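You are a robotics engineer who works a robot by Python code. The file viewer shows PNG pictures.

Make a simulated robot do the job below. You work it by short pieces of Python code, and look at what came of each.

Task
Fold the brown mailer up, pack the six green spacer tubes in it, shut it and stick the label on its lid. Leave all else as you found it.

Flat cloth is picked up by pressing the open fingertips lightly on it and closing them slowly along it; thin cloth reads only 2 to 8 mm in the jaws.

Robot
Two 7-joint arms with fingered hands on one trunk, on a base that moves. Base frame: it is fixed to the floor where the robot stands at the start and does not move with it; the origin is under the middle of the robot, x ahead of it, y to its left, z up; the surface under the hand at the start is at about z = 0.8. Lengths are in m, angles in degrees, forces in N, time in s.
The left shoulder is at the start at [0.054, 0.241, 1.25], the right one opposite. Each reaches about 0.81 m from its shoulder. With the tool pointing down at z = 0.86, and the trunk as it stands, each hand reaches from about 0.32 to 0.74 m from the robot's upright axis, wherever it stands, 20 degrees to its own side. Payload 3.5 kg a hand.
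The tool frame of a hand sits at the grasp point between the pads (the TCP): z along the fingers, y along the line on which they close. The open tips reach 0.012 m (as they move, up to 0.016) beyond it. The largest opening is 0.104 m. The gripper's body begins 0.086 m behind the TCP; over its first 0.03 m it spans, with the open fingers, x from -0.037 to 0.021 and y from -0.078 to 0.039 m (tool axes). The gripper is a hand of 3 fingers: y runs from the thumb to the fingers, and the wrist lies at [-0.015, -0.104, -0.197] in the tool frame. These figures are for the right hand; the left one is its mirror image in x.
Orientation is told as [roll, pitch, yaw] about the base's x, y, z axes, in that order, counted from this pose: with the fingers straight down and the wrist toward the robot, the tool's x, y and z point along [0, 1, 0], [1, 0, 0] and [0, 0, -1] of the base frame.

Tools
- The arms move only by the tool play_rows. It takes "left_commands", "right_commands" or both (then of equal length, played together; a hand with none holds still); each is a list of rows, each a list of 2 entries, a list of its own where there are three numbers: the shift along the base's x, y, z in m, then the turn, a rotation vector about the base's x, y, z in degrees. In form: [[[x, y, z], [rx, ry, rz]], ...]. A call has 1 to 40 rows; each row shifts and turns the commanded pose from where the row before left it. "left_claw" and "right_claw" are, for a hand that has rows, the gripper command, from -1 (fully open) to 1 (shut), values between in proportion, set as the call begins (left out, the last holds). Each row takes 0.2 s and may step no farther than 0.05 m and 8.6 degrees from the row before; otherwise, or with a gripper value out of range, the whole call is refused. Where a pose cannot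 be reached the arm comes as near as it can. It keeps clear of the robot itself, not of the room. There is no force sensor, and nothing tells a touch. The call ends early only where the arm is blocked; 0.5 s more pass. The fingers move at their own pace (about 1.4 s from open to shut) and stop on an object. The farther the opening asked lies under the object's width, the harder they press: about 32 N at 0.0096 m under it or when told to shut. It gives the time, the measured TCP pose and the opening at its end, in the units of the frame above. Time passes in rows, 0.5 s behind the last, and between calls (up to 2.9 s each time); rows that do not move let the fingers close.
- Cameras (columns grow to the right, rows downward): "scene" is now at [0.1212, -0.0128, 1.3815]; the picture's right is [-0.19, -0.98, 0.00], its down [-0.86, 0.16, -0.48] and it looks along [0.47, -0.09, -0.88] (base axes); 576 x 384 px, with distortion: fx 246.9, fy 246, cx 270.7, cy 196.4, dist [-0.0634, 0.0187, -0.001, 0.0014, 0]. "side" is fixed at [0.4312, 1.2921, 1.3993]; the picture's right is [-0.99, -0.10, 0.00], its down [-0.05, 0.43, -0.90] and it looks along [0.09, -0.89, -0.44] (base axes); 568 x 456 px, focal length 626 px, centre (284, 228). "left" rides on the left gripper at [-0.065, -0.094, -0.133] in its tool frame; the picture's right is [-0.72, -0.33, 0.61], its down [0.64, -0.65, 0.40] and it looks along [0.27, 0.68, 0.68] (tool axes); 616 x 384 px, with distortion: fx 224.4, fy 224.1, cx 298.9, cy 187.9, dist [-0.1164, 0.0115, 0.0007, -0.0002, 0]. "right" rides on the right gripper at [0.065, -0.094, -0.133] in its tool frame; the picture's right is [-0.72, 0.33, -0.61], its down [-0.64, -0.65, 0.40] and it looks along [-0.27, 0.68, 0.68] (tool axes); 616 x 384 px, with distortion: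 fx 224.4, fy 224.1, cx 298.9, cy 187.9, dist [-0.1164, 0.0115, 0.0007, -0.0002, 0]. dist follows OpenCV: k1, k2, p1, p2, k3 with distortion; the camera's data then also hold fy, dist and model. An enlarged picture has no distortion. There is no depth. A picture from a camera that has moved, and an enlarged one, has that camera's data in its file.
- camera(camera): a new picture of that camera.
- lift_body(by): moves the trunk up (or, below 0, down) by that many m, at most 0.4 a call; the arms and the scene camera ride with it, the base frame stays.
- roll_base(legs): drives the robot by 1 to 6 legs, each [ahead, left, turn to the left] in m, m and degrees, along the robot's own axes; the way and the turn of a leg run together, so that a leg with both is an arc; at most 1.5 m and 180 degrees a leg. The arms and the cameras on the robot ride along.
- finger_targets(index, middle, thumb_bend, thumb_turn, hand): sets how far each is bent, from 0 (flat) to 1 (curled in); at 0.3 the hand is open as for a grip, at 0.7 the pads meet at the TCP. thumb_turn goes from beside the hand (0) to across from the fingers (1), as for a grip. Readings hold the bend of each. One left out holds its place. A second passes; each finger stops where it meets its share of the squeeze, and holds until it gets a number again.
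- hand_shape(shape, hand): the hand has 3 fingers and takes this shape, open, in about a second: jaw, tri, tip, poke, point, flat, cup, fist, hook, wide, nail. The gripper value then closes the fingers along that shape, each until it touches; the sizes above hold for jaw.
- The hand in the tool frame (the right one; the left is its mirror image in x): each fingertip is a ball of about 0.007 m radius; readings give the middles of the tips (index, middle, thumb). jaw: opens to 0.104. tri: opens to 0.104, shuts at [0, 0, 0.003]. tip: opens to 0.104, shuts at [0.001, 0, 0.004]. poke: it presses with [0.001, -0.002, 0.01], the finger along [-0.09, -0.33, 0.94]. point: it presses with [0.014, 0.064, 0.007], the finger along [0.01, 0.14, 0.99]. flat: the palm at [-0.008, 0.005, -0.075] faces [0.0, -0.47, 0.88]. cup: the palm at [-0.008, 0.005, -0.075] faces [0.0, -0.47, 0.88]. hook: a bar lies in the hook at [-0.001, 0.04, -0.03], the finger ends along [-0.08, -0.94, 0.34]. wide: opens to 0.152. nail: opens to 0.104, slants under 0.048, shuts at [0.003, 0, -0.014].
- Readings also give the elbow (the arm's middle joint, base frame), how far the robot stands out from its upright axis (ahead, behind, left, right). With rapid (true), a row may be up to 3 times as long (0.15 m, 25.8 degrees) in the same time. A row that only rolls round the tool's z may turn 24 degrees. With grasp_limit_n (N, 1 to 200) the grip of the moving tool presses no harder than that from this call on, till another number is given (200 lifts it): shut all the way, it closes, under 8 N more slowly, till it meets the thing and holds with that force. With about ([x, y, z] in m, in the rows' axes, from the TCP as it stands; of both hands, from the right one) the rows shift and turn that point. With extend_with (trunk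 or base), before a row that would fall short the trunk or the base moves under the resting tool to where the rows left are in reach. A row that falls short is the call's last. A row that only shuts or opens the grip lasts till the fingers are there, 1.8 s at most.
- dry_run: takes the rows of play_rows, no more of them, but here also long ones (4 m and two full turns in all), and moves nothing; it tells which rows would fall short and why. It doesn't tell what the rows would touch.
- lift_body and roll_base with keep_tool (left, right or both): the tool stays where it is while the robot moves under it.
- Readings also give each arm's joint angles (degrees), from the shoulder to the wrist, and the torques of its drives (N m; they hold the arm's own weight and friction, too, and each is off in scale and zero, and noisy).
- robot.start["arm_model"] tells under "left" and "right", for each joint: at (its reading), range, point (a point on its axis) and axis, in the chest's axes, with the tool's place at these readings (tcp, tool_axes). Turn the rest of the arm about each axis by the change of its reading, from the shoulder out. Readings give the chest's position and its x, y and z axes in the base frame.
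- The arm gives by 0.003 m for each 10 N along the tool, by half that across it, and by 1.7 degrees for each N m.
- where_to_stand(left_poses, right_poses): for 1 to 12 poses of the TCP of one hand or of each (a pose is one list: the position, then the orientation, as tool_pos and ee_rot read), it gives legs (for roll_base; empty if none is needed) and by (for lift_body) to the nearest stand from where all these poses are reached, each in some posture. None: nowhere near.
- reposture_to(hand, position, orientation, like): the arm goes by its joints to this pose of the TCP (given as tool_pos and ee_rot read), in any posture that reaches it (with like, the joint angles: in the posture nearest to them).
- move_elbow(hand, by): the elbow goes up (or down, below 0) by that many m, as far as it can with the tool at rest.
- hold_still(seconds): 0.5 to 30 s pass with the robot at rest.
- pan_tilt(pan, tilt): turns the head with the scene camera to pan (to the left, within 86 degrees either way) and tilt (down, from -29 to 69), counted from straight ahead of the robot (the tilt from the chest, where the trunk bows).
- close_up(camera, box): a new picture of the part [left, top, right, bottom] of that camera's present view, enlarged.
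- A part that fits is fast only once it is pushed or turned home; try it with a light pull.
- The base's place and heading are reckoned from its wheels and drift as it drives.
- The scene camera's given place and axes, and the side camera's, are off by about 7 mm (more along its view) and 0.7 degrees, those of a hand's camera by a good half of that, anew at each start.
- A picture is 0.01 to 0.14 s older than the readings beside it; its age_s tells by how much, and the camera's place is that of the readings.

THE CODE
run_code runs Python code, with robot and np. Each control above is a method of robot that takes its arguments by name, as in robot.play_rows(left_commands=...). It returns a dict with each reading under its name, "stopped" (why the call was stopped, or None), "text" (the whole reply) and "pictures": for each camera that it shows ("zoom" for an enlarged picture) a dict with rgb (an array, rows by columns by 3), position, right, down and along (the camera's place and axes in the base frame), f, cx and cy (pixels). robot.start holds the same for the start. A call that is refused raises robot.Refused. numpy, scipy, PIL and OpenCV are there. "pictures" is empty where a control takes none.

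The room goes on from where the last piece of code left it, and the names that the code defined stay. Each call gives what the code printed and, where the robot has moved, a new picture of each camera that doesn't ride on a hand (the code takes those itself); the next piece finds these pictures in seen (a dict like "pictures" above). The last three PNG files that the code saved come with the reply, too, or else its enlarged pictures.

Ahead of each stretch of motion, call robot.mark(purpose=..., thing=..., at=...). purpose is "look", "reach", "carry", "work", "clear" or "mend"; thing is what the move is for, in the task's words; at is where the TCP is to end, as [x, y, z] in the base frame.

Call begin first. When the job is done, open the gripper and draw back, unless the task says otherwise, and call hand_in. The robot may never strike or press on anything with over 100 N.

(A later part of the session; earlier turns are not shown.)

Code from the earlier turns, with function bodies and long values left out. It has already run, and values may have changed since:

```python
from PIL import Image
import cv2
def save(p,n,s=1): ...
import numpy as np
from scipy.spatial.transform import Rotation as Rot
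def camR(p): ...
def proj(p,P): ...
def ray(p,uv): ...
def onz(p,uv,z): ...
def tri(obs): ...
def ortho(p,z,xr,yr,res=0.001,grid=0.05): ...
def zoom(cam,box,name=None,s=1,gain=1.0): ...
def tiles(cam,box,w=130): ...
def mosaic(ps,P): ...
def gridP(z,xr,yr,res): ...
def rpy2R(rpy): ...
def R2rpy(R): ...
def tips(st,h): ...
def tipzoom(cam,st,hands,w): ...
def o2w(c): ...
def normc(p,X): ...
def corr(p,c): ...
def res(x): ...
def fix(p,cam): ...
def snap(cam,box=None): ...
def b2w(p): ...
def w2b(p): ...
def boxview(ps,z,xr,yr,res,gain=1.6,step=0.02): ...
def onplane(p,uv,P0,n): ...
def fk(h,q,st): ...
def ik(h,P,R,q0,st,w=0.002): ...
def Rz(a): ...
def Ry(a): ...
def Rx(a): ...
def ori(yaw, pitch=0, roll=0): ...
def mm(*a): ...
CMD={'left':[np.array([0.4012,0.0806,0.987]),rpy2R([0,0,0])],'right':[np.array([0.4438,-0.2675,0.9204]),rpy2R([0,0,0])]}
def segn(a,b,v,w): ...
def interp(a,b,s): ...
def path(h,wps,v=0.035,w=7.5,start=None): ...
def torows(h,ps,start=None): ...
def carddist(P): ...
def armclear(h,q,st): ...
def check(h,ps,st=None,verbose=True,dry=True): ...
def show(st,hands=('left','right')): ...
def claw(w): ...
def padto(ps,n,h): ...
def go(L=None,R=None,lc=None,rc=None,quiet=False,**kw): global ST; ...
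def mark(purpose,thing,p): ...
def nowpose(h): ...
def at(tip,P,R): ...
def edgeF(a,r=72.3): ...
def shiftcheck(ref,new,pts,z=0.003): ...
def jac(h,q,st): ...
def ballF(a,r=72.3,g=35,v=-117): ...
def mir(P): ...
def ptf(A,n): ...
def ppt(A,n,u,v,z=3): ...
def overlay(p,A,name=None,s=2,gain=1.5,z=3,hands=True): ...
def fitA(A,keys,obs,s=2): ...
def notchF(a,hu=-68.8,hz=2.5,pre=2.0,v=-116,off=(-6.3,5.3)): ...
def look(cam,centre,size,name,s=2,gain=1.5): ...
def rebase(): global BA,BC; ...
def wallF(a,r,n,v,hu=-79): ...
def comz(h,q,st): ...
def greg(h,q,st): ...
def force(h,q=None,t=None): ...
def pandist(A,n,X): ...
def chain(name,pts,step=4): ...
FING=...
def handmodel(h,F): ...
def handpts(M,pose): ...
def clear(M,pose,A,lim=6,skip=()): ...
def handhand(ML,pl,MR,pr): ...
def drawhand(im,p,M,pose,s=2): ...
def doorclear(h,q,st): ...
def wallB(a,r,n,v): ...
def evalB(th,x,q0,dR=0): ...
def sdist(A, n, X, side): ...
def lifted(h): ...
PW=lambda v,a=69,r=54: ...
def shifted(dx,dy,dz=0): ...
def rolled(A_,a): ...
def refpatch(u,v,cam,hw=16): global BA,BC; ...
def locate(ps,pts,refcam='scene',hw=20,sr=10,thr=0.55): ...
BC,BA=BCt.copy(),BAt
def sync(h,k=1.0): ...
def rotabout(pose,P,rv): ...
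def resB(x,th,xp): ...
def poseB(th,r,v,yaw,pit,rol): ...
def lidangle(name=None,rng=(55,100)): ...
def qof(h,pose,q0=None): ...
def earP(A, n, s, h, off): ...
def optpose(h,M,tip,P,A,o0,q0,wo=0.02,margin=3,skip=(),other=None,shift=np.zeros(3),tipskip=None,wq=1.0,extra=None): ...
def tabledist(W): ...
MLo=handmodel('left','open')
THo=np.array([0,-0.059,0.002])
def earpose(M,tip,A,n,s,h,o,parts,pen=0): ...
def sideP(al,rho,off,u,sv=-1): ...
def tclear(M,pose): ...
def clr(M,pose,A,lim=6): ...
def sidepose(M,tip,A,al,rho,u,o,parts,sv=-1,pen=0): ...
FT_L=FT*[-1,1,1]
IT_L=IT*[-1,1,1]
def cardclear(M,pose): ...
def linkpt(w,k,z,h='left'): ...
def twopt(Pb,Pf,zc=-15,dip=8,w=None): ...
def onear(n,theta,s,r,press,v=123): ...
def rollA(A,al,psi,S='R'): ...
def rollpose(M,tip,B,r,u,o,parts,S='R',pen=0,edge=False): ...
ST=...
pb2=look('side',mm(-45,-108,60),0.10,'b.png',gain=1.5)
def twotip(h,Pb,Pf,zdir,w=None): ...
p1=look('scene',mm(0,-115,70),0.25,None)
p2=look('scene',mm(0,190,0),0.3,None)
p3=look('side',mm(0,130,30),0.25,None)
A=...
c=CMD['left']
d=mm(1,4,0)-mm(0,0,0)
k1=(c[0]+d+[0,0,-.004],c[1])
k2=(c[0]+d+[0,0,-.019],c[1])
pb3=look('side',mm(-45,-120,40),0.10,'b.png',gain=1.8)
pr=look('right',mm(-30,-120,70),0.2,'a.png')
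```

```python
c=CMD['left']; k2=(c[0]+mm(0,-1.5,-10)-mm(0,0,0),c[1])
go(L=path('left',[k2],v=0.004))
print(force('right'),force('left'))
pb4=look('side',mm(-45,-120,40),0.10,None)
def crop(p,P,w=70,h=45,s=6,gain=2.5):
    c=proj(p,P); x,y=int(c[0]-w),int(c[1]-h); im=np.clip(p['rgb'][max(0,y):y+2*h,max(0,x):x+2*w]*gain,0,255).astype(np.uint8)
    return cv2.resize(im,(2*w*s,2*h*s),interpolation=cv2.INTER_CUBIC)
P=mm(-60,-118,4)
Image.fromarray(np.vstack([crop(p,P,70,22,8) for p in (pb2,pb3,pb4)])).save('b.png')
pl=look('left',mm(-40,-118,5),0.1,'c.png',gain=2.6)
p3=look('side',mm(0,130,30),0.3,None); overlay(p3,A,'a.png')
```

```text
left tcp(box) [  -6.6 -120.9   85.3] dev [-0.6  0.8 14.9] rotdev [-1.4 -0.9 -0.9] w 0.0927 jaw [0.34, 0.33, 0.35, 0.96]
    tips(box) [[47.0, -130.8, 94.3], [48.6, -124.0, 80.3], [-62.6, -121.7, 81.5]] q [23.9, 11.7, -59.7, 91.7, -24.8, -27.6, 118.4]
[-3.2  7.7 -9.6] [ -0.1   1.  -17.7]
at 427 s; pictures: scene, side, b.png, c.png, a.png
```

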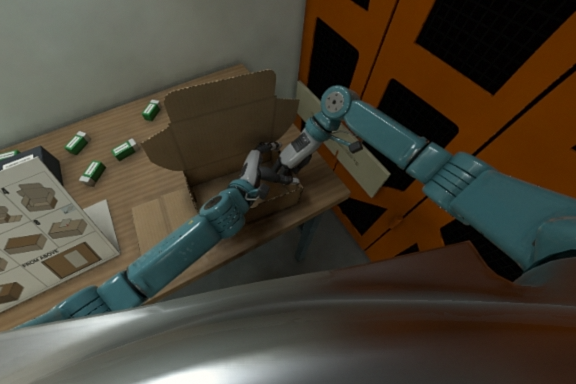

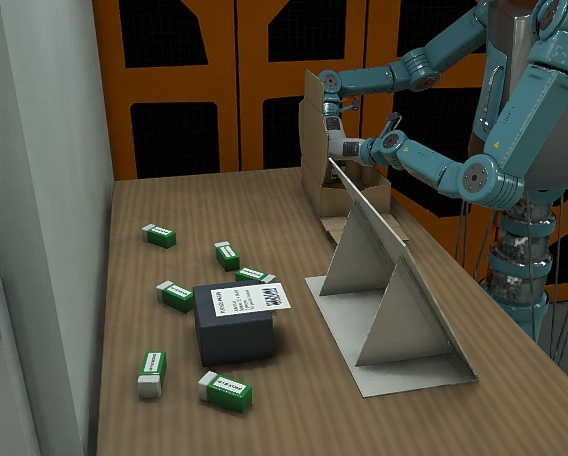

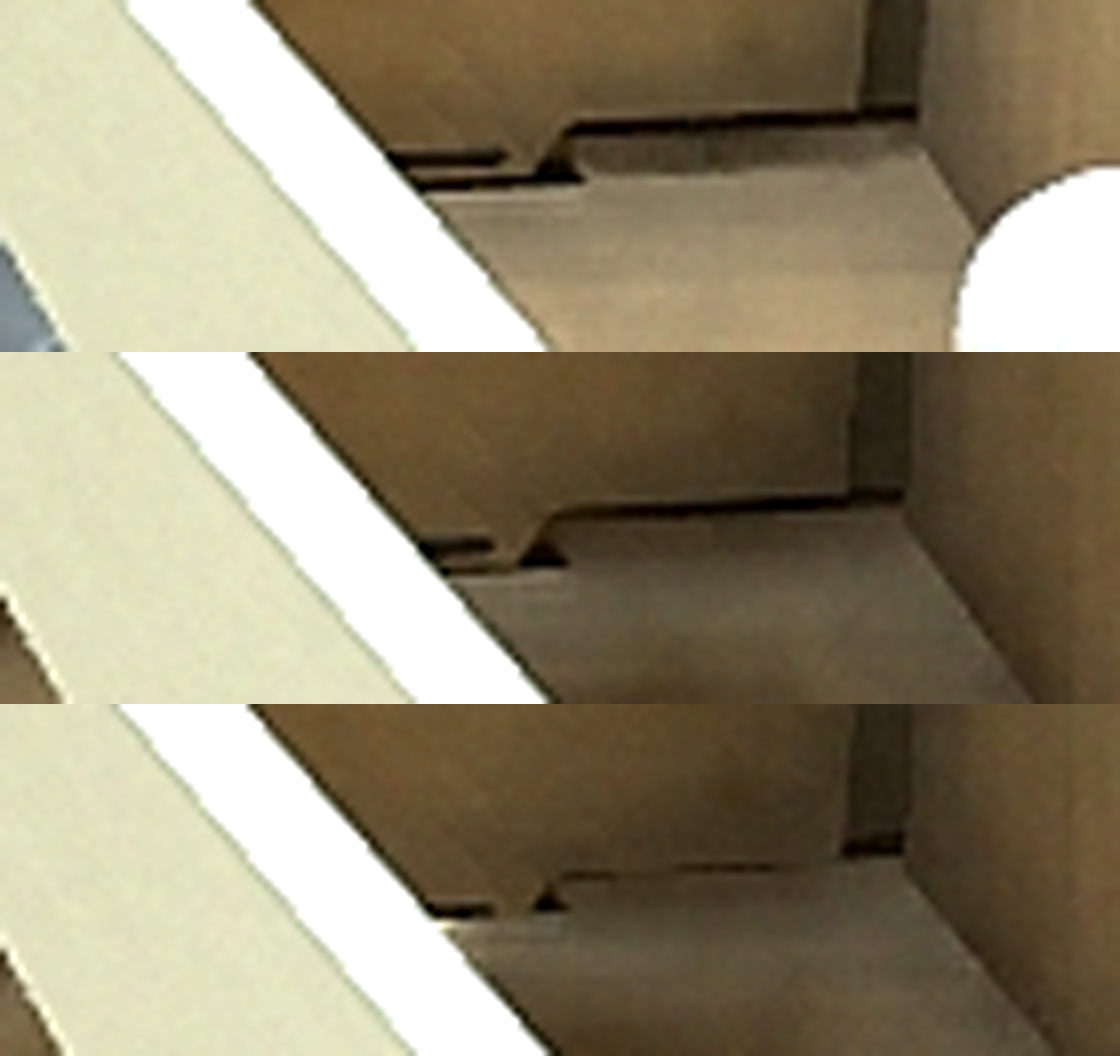

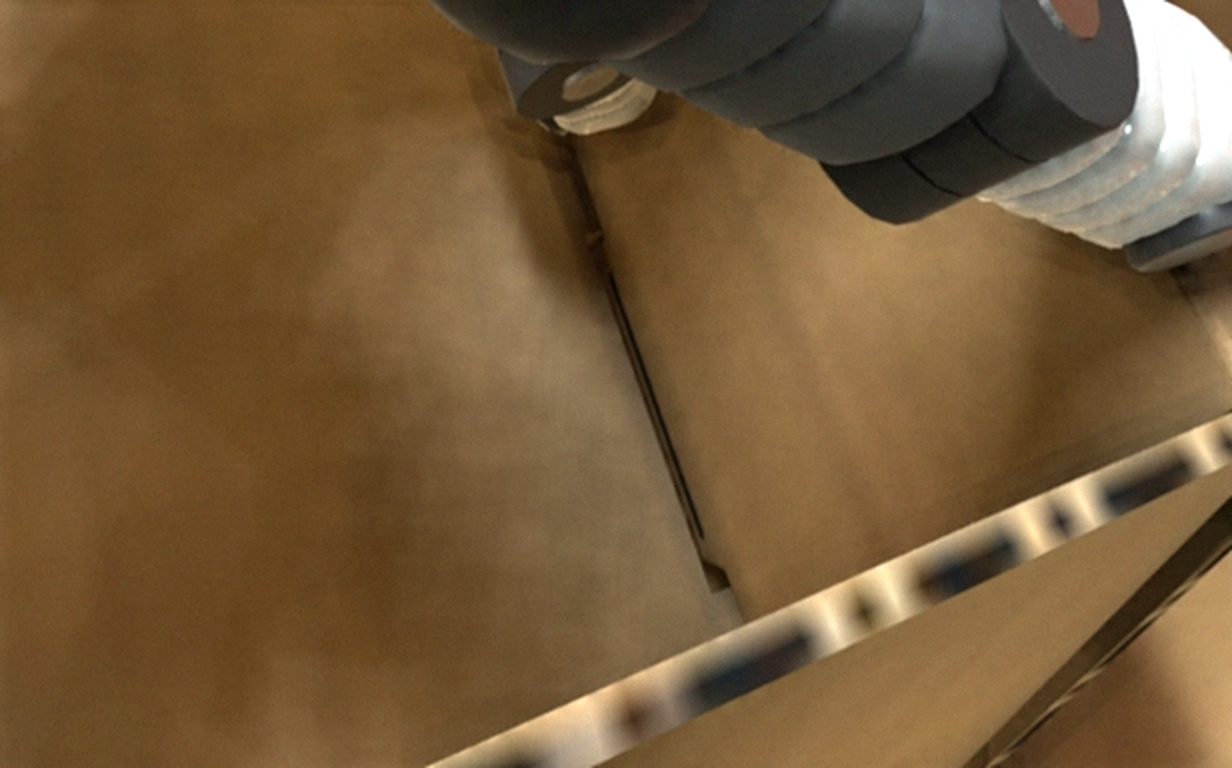

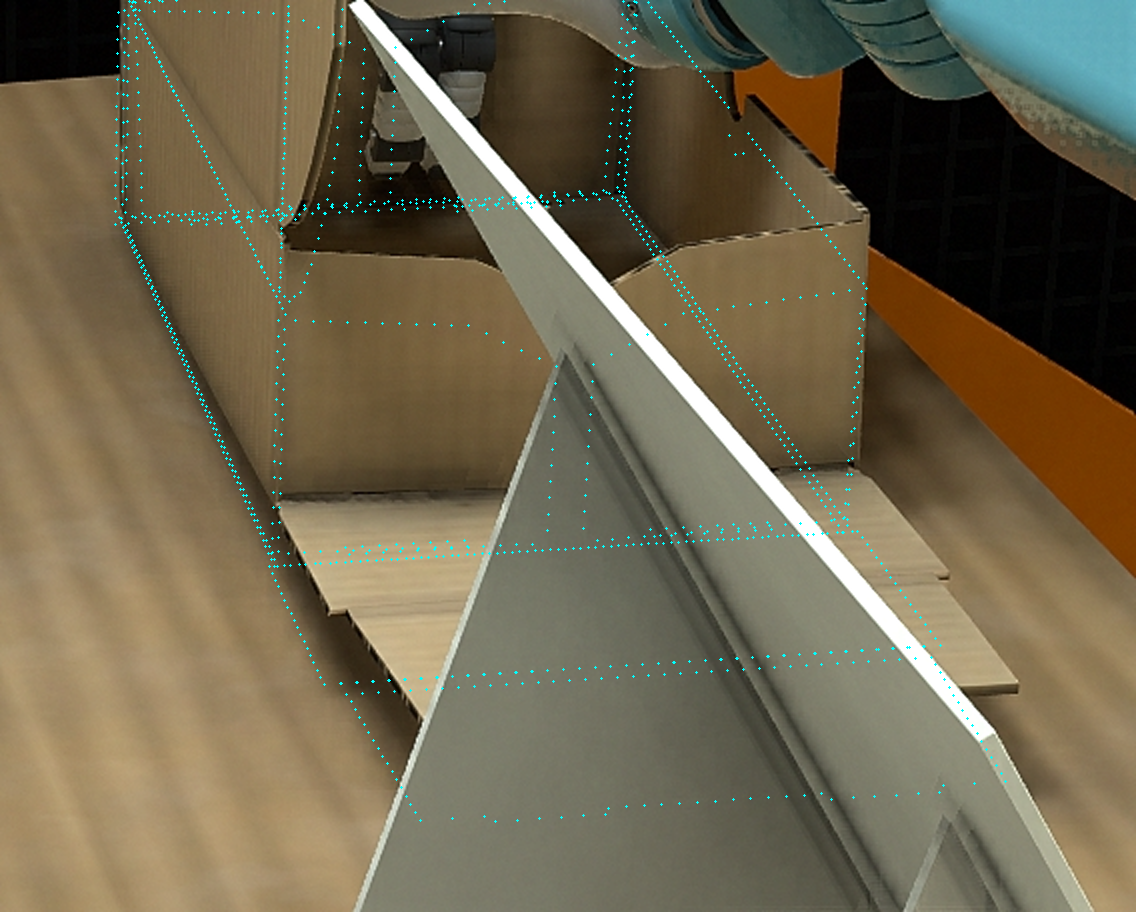

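```python
c=CMD['left']; k2=(c[0]+mm(0,6,-7)-mm(0,0,0),c[1])
go(L=path('left',[k2],v=0.003))
print(force('right'),force('left'))
pb5=look('side',mm(-45,-120,40),0.10,None)
Image.fromarray(np.vstack([crop(p,P,70,22,8) for p in (pb2,pb4,pb5)])).save('b.png')
pl=look('left',mm(-40,-118,5),0.1,'c.png',gain=2.6)
```

```text
left tcp(box) [  -7.3 -116.1   86.8] dev [-1.4 -0.4 23.4] rotdev [-2.1 -1.6 -0.7] w 0.0951 jaw [0.34, 0.33, 0.33, 0.94]
    tips(box) [[46.2, -125.6, 96.4], [48.8, -118.6, 81.7], [-62.9, -117.7, 83.1]] q [23.6, 12.4, -59.8, 92.0, -27.0, -26.5, 120.8]
[-2.8  6.5 -9.3] [ -2.5   8.3 -24.5]
at 428 s; pictures: scene, side, b.png, c.png
```

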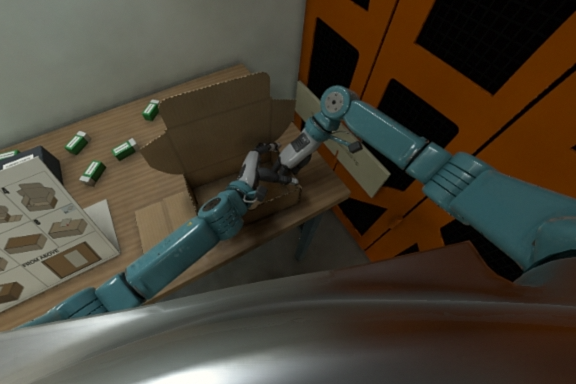

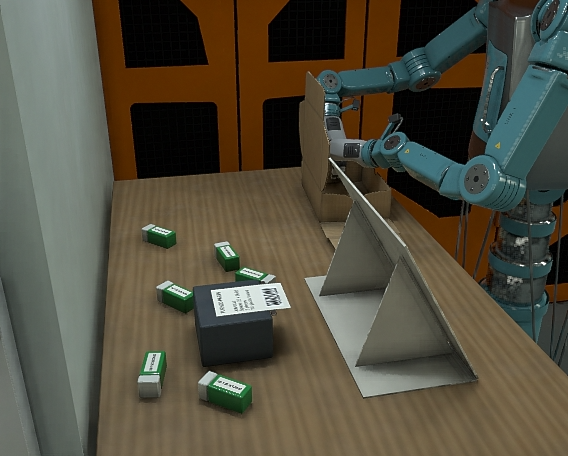

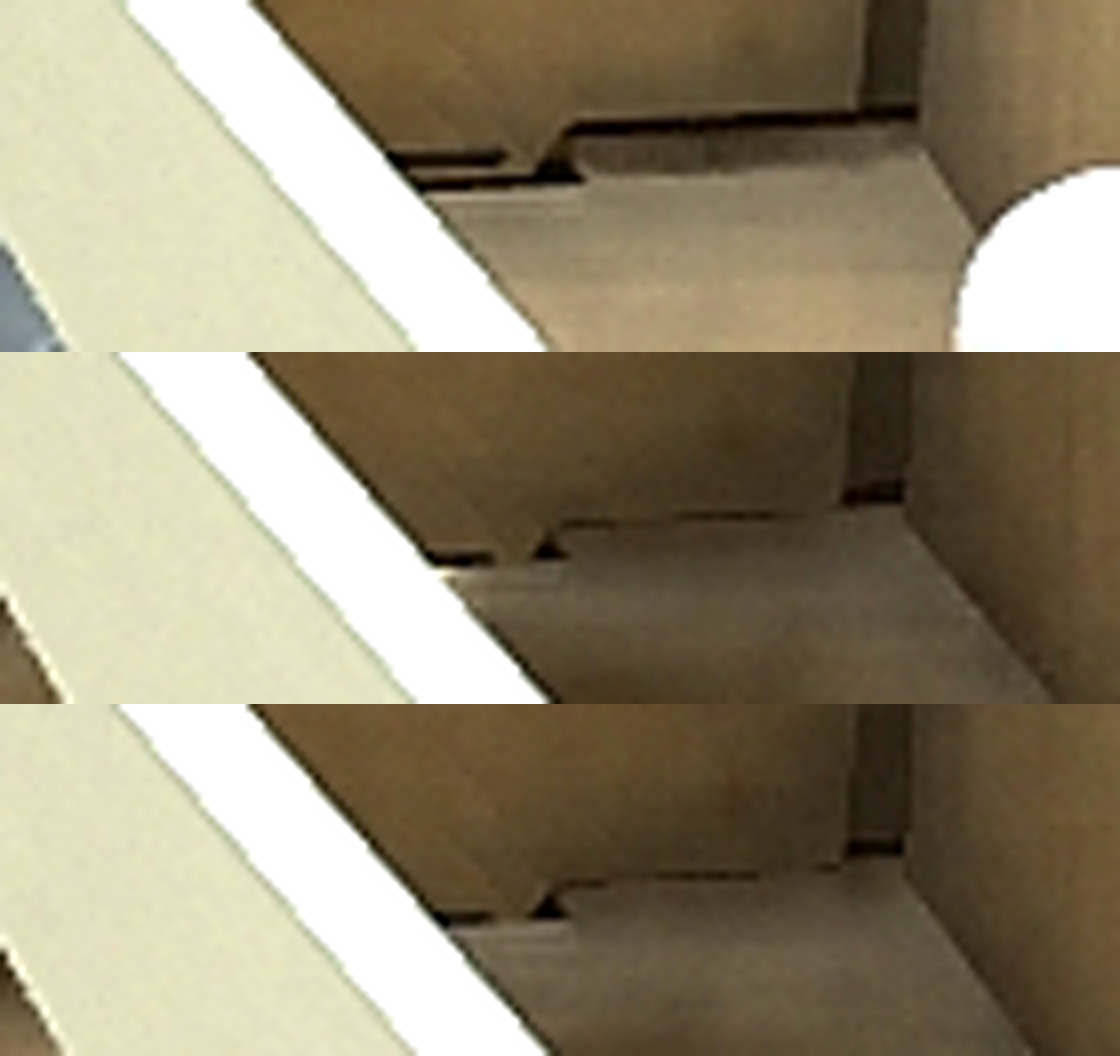

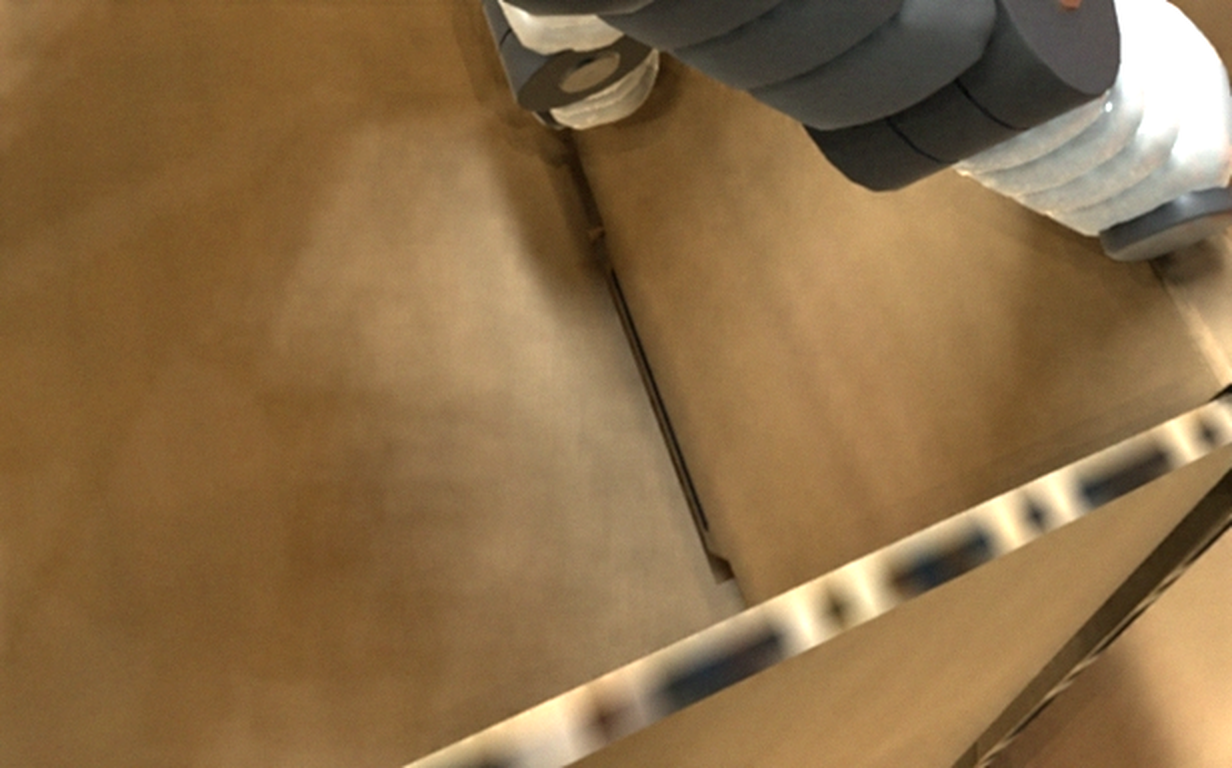

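```python
A.update(sR=88,iR=92)
BCs,BAs=BC.copy(),BA
A['v']=-70; rebase()
def mir(o): return (-o[0],o[1],-o[2])
ql=np.array([-3,19,-9,106,35,-38,87.]); UL=0
At=dict(A); At.update(rx=7,z=127*np.sin(np.radians(7))+1)
print('flap tip z',ppt(At,'iL',0,275,0).round(1))
o=(38,-46,-84)
for v_ in (305,262):
    p=at(IT_L,mm(UL,v_,25),ori(*o)); q,e=qof('left',p,ql); print(v_,q.round(),round(e,1),clr(MLo,p,At,12),cardclear(MLo,p))
planSL=[]; q=ql
for al,rho,o in [(22,130,(32,-42,-80)),(36,128,(20,-33,-70)),(50,128,(2,-20,-54)),(64,128,(-22,-6,-36)),(78,130,(-48,5,-18)),(90,132,(-70,10,-5))]:
    B=dict(A); B['oL']=al
    p,off=sidepose(MLo,FT_L,B,al,rho,UL,o,['index','middle'],sv=1); planSL.append(p)
    q,e=qof('left',p,q); print(al,round(off,1),q.round(),round(e,1),clr(MLo,p,B,14),cardclear(MLo,p),round(armclear('left',q,ST)[0],3),(w2b(p[0]+p[1]@THo)*1000).round())
planL=[]
for al,psi,r,o in [(90,30,54,(-82,8,0)),(90,52,54,(-90,5,0)),(90,72,54,(-90,2,0)),(90,92,55,(-90,0,0)),(90,130,56,(-90,0,0))]:
    B=rollA(A,al,psi,'L'); pose,off=rollpose(MLo,FT_L,B,r,-10,o,['index','middle'],S='L'); q,e=qof('left',pose,q); planL.append(pose)
    print(al,psi,round(off,1),q.round(),round(e,1),clr(MLo,pose,B,14),cardclear(MLo,pose),round(armclear('left',q,ST)[0],3))
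BCn=BC.copy(); BC,BA=BCs,BAs
```

```text
box at [ 0.4533 -0.1711] 14.25
flap tip z [  0.  272.6  53.1]
305 [-35.   3.   3. 124.  34. -26.  94.] 0.0 {'table': 0.2} 57
262 [-33.  -4.  -1. 123.  26. -28.  93.] 0.0 {'index/iL': 9.6, 'table': 0.2} 93
22 15.9 [-31.   4.  -2. 126.  27. -33.  93.] 0.0 {'index/iL': -0.0} 90 0.072 [-73. 208. 114.]
36 14.0 [-26.  19.  -4. 131.  32. -44.  87.] 0.0 {'index/iL': -0.0, 'middle/iL': 13.5} 95 0.082 [-91. 206. 130.]
50 15.2 [-14.  36. -10. 134.  40. -54.  73.] 0.0 {'index/iL': 0.0} 108 0.104 [-109.  217.  131.]
64 15.3 [  1.  45. -20. 133.  47. -60.  49.] 0.0 {'index/iL': 0.0} 134 0.127 [-108.  240.  124.]
78 12.7 [ 15.  47. -30. 130.  51. -60.  20.] 0.0 {'index/iL': -0.0, 'middle/iL': 7.4} 138 0.132 [-79. 252. 118.]
90 9.6 [ 24.  46. -36. 125.  59. -59.  -5.] 0.0 {'index/iL': 0.0, 'middle/iL': 1.5} 130 0.119 [-41. 245. 115.]
90 30 7.6 [ 32.  40. -42. 120.  61. -64. -15.] 0.0 {'index/iL': 0.0, 'middle/iL': 1.1} 142 0.119
90 52 7.6 [ 38.  35. -45. 112.  66. -68. -24.] 0.0 {'index/iL': 1.1, 'middle/iL': -0.0} 145 0.107
90 72 7.5 [ 40.  32. -48. 109.  62. -70. -22.] 0.0 {'index/iL': 1.1, 'middle/iL': -0.0} 160 0.108
90 92 7.5 [ 40.  29. -50. 106.  60. -70. -22.] 0.0 {'index/iL': 1.0, 'middle/iL': 0.0} 168 0.107
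90 130 7.2 [ 37.  29. -51. 102.  59. -65. -27.] 0.0 {'index/iL': 0.4, 'middle/iL': 0.0} 152 0.099
at 428 s; pictures: none, as the robot has not moved
```

```python
Rn=nowpose('right'); Rfree=(np.array(ST['right_tool_pos'])+mm(-1,2,4)-mm(0,0,0),CMD['right'][1])
edge=mm(0,-127,0); uax=mm(1000,0,0)-mm(0,0,0); dv=mm(0,-70,0)-mm(0,0,0)
Rt=rotabout(Rfree,edge,uax*7.5); Rt=(Rt[0]+dv+[0,0,.001],Rt[1])
print((w2b(Rt[0])*1000).round(1),np.degrees(Rot.from_matrix(Rt[1]@Rfree[1].T).as_rotvec()).round(1))
psR=[tuple(CMD['right'])]*4+path('right',[(*Rfree,.004),(*Rt,.008)])
cl=CMD['left']
Lw=[(np.array(ST['left_tool_pos'])+[0,0,.012],cl[1],.014),(mm(-12,-60,125),cl[1],.025),(mm(-35,110,150),ori(18,-25,-72),.035)]
BC=BCn
Lw+=[(*at(IT_L,mm(0,300,105),ori(34,-42,-82)),.03),(*at(IT_L,mm(0,305,31),ori(38,-46,-84)),.02)]
psL=path('left',Lw,w=6)
print(len(psL),len(psR)); print([(i,clr(MLo,p,At,10)) for i,p in enumerate(psL) if i>14 and clr(MLo,p,At,10)],min(cardclear(MLo,p) for p in psL))
BC=BCs
print([(i,clr(MLo,p,A,10)) for i,p in enumerate(psL) if 2<i<15 and clr(MLo,p,A,10)])
check('left',psL); q=check('right',psR); print(doorclear('right',q,ST))
```

```text
[ -14.1 -211.7   29.4] [7.3 1.8 0. ]
22 17
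[(21, {'table': 6.2})] 58
[]
left n 22 q [-33.  32. -15. 125. -23. -24. 170.] err 0.0 card clear 0.045 elbow [-0.09  0.29  1.03]
   dry: every row is in reach
left 
right n 17 q [ 47.  29. -41.  59.  90. -85. -94.] err 0.0 card clear 0.390 elbow [ 0.25 -0.48  1.06]
   dry: every row is in reach
right 
0.12038204415217996
at 428 s; pictures: scene, side
```

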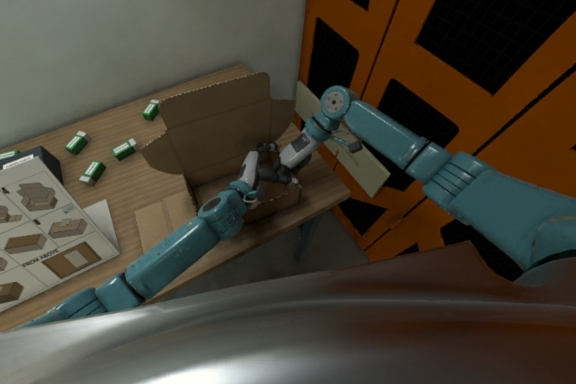

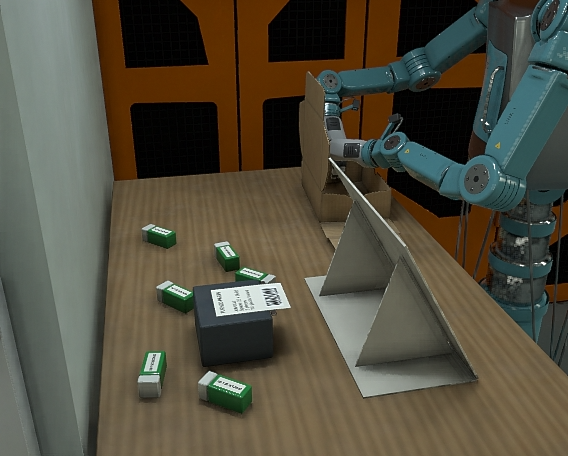

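```python
Lw[1]=(mm(-12,-60,135),cl[1],.025); Lw[2]=(mm(-35,110,170),ori(18,-25,-72),.035)
psL=path('left',Lw,w=6)
check('left',psL)
mark('reach','left side flap of the mailer',psL[-1][0])
ok=go(L=psL,R=psR,lc=-1)
BC=BCn
p1=look('scene',mm(0,60,30),0.62,None); overlay(p1,At,'a.png')
p2=look('side',mm(0,150,40),0.35,None); overlay(p2,At,'b.png')
pl=snap('left'); overlay(pl,At,'c.png')
```

```text
left n 22 q [-33.  32. -16. 125. -24. -24. 172.] err 0.0 card clear 0.045 elbow [-0.09  0.29  1.03]
   dry: every row is in reach
left 
left tcp(box) [-35.7 211.1  69. ] dev [1.9 0.8 0.8] rotdev [ 0.1 -0.1 -0. ] w 0.101 jaw [0.3, 0.3, 0.15, 0.97]
    tips(box) [[0.6, 235.3, 31.2], [-7.6, 228.9, 18.0], [-68.6, 184.2, 112.0]] q [-34.9, 23.5, -9.0, 125.2, -5.8, -21.4, 147.5]
right tcp(box) [ -12.2 -211.    27.6] dev [ 1.9  0.7 -1.8] rotdev [-0.2 -0.3  0. ] w 0.0151 jaw [0.54, 0.53, 0.7, 1.0]
    tips(box) [[-18.1, -182.8, 27.0], [-0.1, -181.4, 28.3], [-13.1, -201.0, 29.0]] q [46.6, 29.3, -40.7, 59.9, 90.0, -84.9, -93.6]
at 434 s; pictures: scene, side, a.png, b.png, c.png
```

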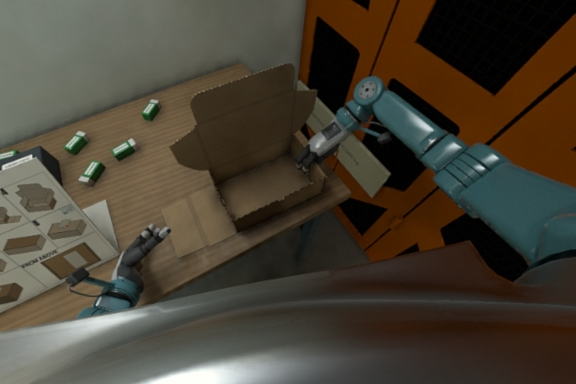

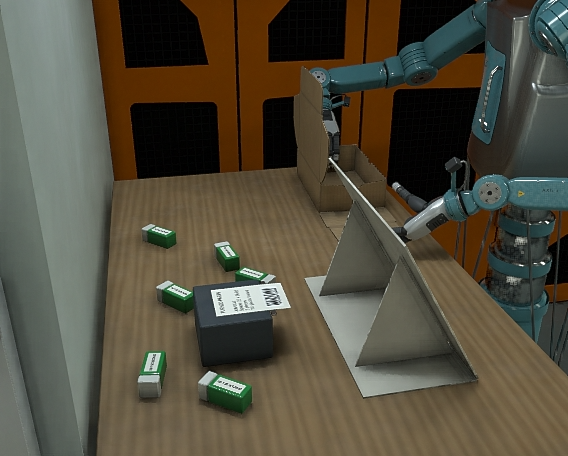

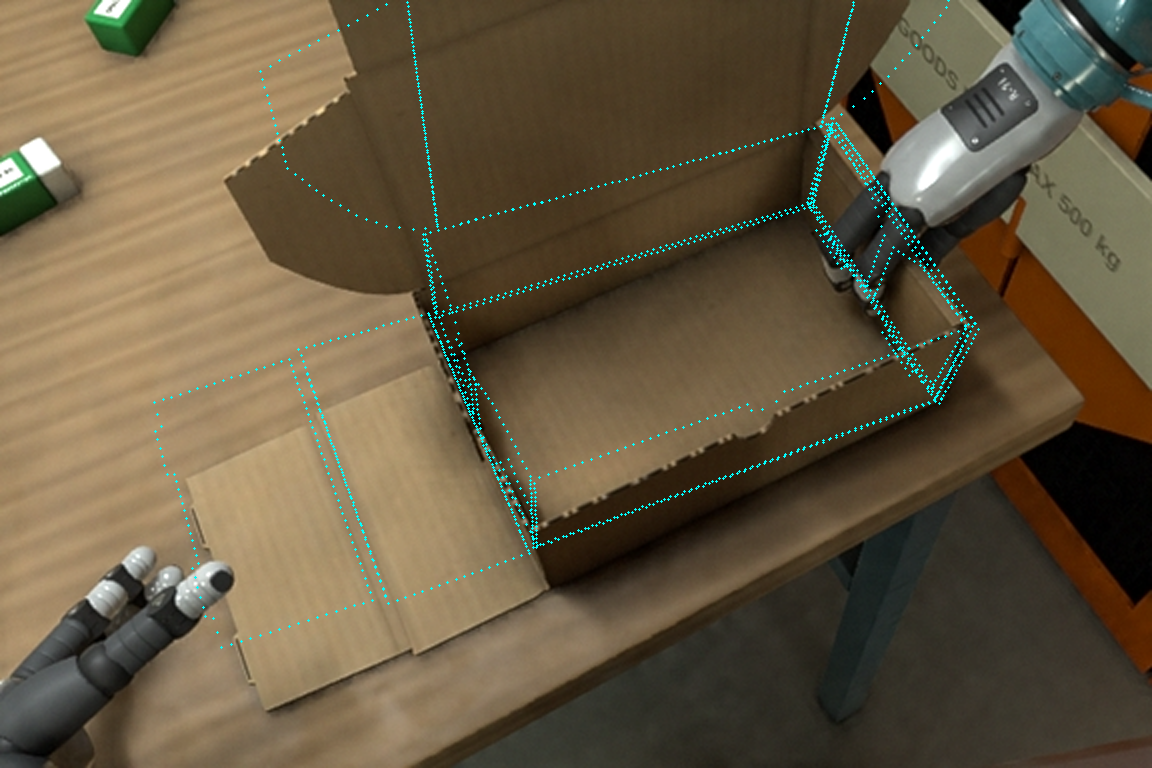

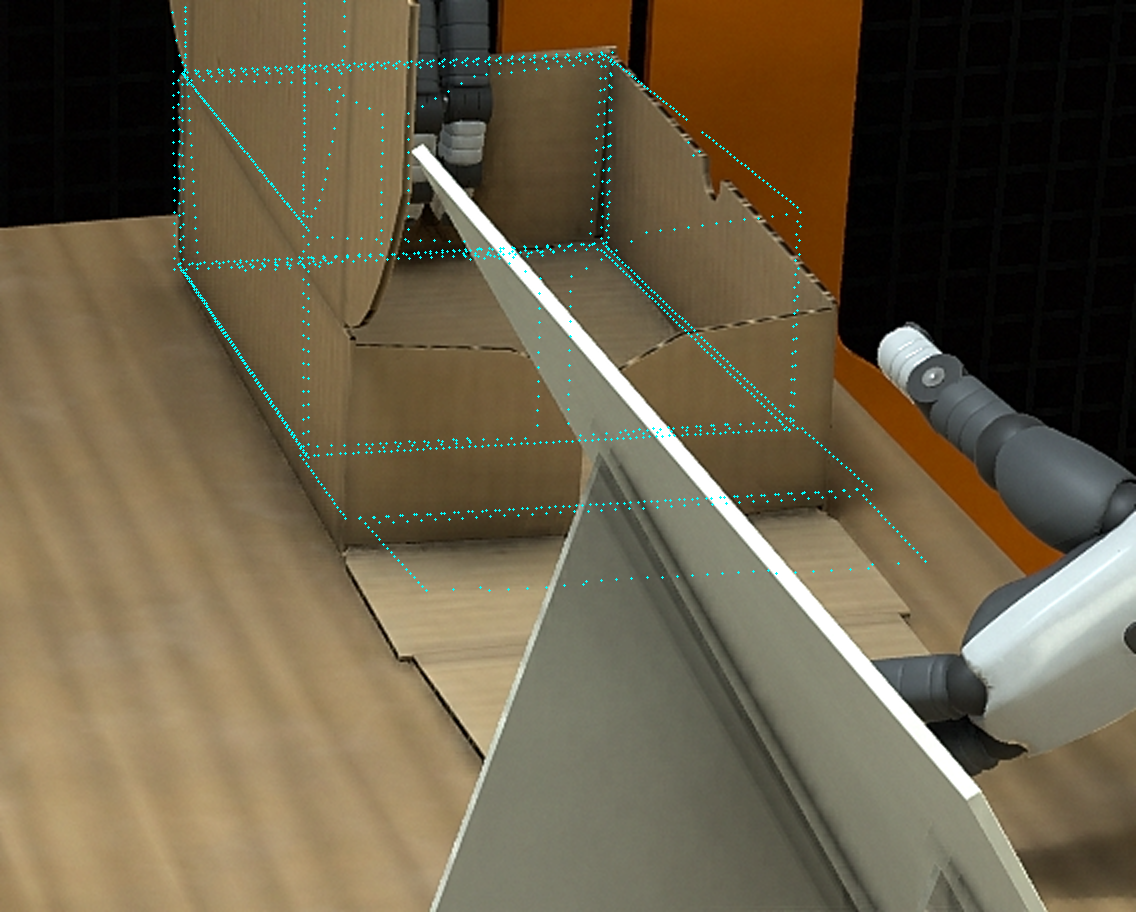

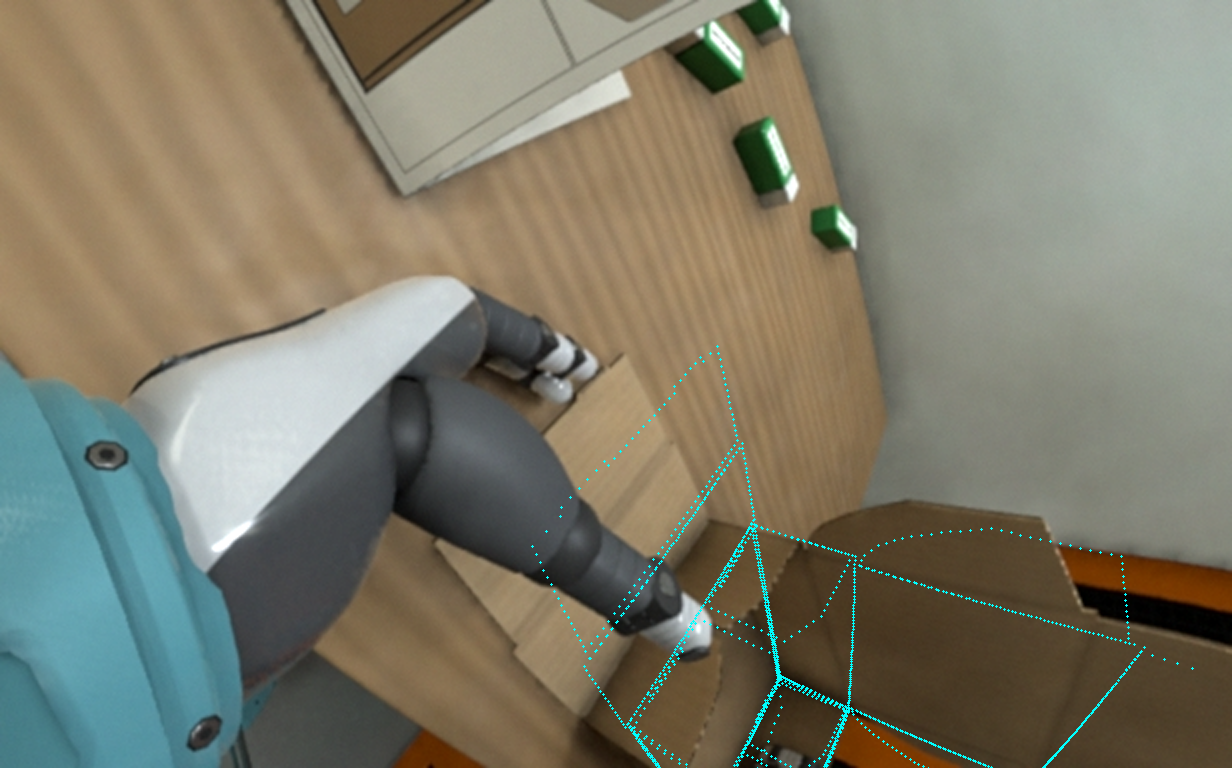

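```python
A=fitA(A,['u','v','yaw'],[(p1,'iL',(72.6,275.3),(186,480)),(p1,'iL',(-72.6,275.3),(269,709)),(p1,'oL',(-80.5,198.3),(415,653)),(p2,'oL',(80.5,198.3),(398,656)),(p1,'oR',(-80.5,-198.3),(966,322))])
rebase()
pz=look('scene',mm(-10,-115,70),0.16,None); im=overlay(pz,A); Image.fromarray(im).save('a.png')
pz2=look('left',mm(-10,-115,70),0.2,None); im=overlay(pz2,A); Image.fromarray(im).save('b.png')
pz3=look('right',mm(-10,-115,60),0.25,None); im=overlay(pz3,A); Image.fromarray(im).save('c.png')
```

```text
{'u': -1.9, 'v': 1.8, 'yaw': 3.6} res [0.9 0.6 2.  1.7 1.8]
box at [ 0.451  -0.1698] 17.85
at 434 s; pictures: a.png, b.png, c.png
```

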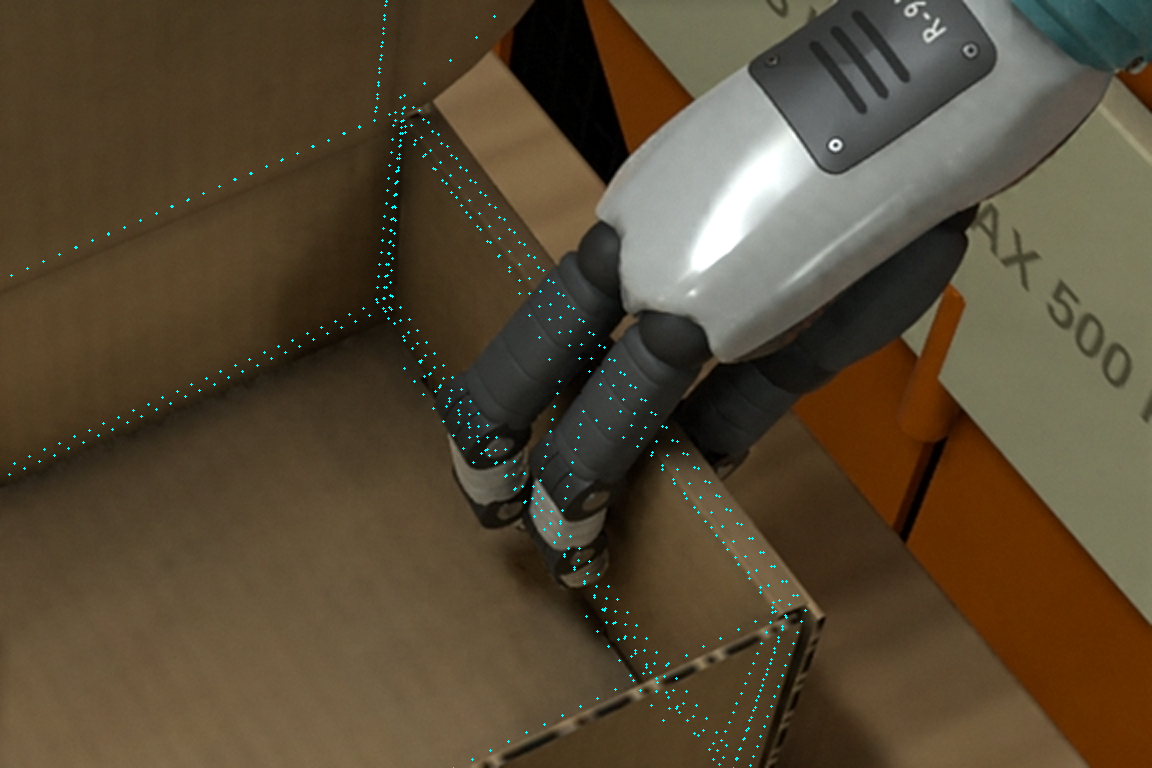

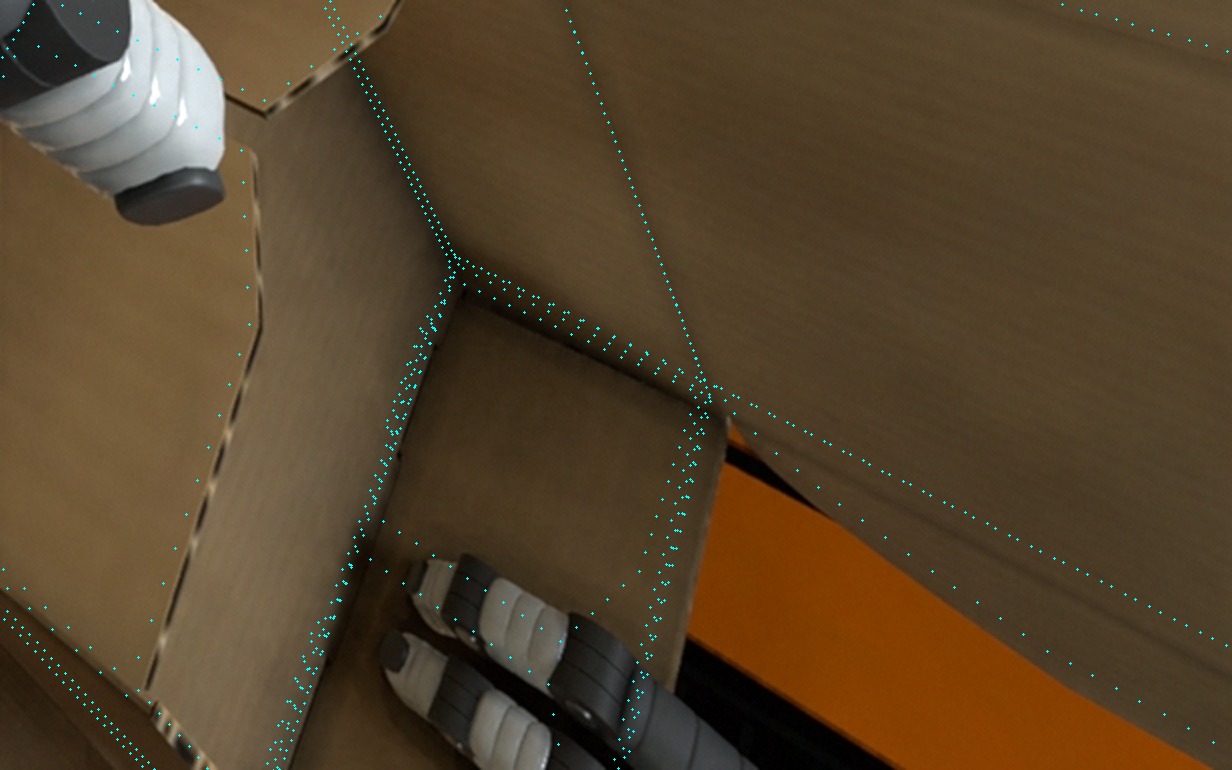

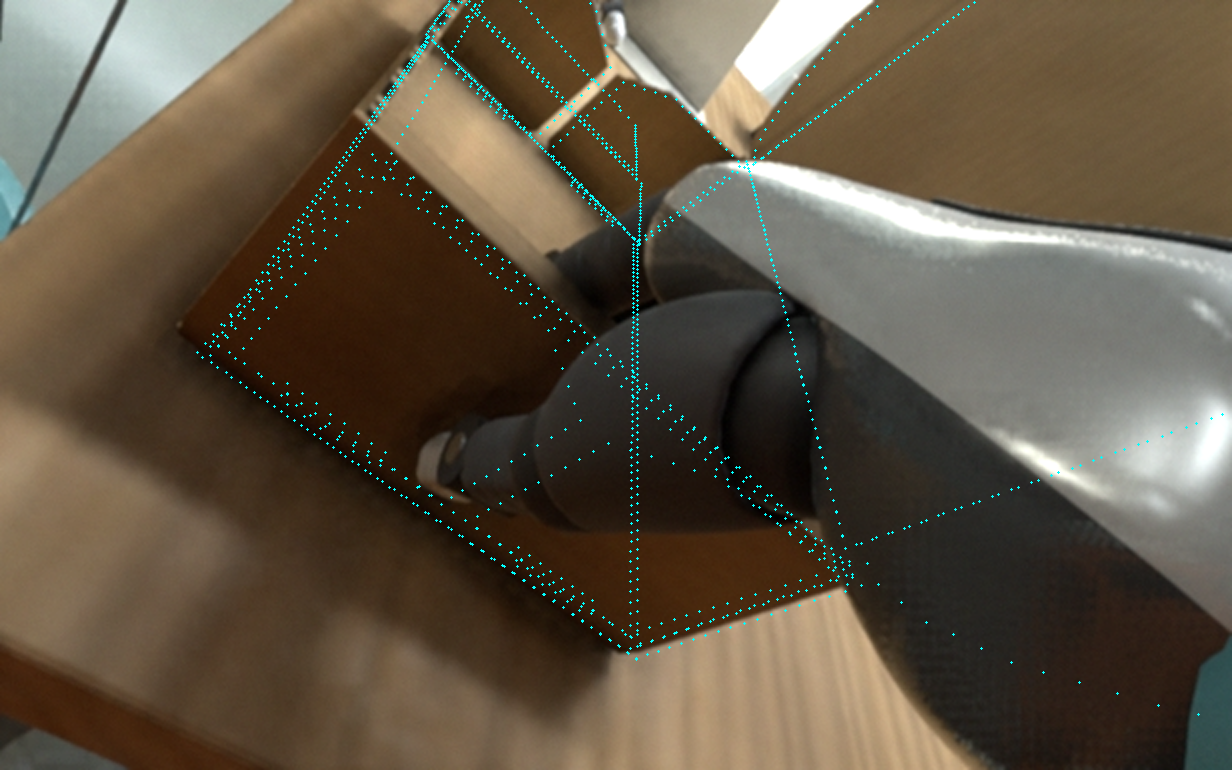

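```python
Pn,Rn_=np.array(ST['right_tool_pos']),rpy2R(ST['right_ee_rot'])
def toolplane(p,px,x):
    o,d=ray(p,(np.array(px,float)+.5)/2-.5); o=Rn_.T@(o-Pn); d=Rn_.T@d; t=(x/1000-o[0])/d[0]; return ((o+t*d)*1000).round(1)
print('index PIP',toolplane(pz,(595,502),16),'DIP',toolplane(pz,(585,558),14.5),'knuckle',toolplane(pz,(672,335),11))
print('middle PIP',toolplane(pz,(497,447),-4),toolplane(pz2,(583,716),-4),'DIP',toolplane(pz,(510,510),-4))
print('spine inner edge (tool)',(Rn_.T@(mm(-18,-120,81)-Pn)*1000).round(1), ST['right_fingertips'])
```

```text
index PIP [ 16.   40.7 -33.9] DIP [14.5 35.7 -9.7] knuckle [ 11.   32.5 -79.4]
middle PIP [ -4.   54.5 -34.8] [ -4.   56.9 -37.6] DIP [-4.  44.7 -8.4]
spine inner edge (tool) [  0.4  28.4 -50.2] [[0.0063, 0.0278, 0.0041], [-0.0117, 0.0296, 0.0031], [0.001, 0.0101, -0.0001]]
at 434 s; pictures: none, as the robot has not moved
```

```python
FING['open']['i']=[(6.8,58,3),(8,58,-11.5),(9,53,-36),(11,31,-79)]; FING['shut']['i']=[(6,7,4),(7,20,-8),(9,32,-32),(11,31,-79)]
MRo=handmodel('right','open'); MLo=handmodel('left','open')
uax=mm(1000,0,0)-mm(0,0,0)
Rt2=rotabout(CMD['right'],mm(0,-122,26),uax*9.5); Rt2=(Rt2[0]+[0,0,-.001],Rt2[1])
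ps=path('right',[Rt2],w=2.5); q=check('right',ps); print(doorclear('right',q,ST))
mark('carry','brown mailer',Rt2[0])
go(R=ps)
At=dict(A); At.update(rx=6,z=127*np.sin(np.radians(6))+2)
p1=look('scene',mm(0,60,30),0.62,None); overlay(p1,At,'a.png')
p2=look('side',mm(0,150,40),0.35,None); overlay(p2,At,'b.png')
pl=snap('left'); overlay(pl,At,'c.png')
```

```text
right n 4 q [  48.   26.  -38.   46.   96.  -90. -104.] err 0.0 card clear 0.465 elbow [ 0.26 -0.47  1.06]
   dry: every row is in reach
right 
0.09187894422559023
right tcp(box) [ -19.4 -140.    23.7] dev [ 1.8  2.7 -1.3] rotdev [-0.3 -0.1 -0.3] w 0.015 jaw [0.54, 0.53, 0.7, 1.0]
    tips(box) [[-23.3, -111.8, 27.9], [-5.3, -111.9, 29.1], [-19.6, -130.4, 26.7]] q [48.3, 25.8, -37.6, 46.1, 96.0, -89.6, -103.6]
at 435 s; pictures: scene, side, a.png, b.png, c.png
```

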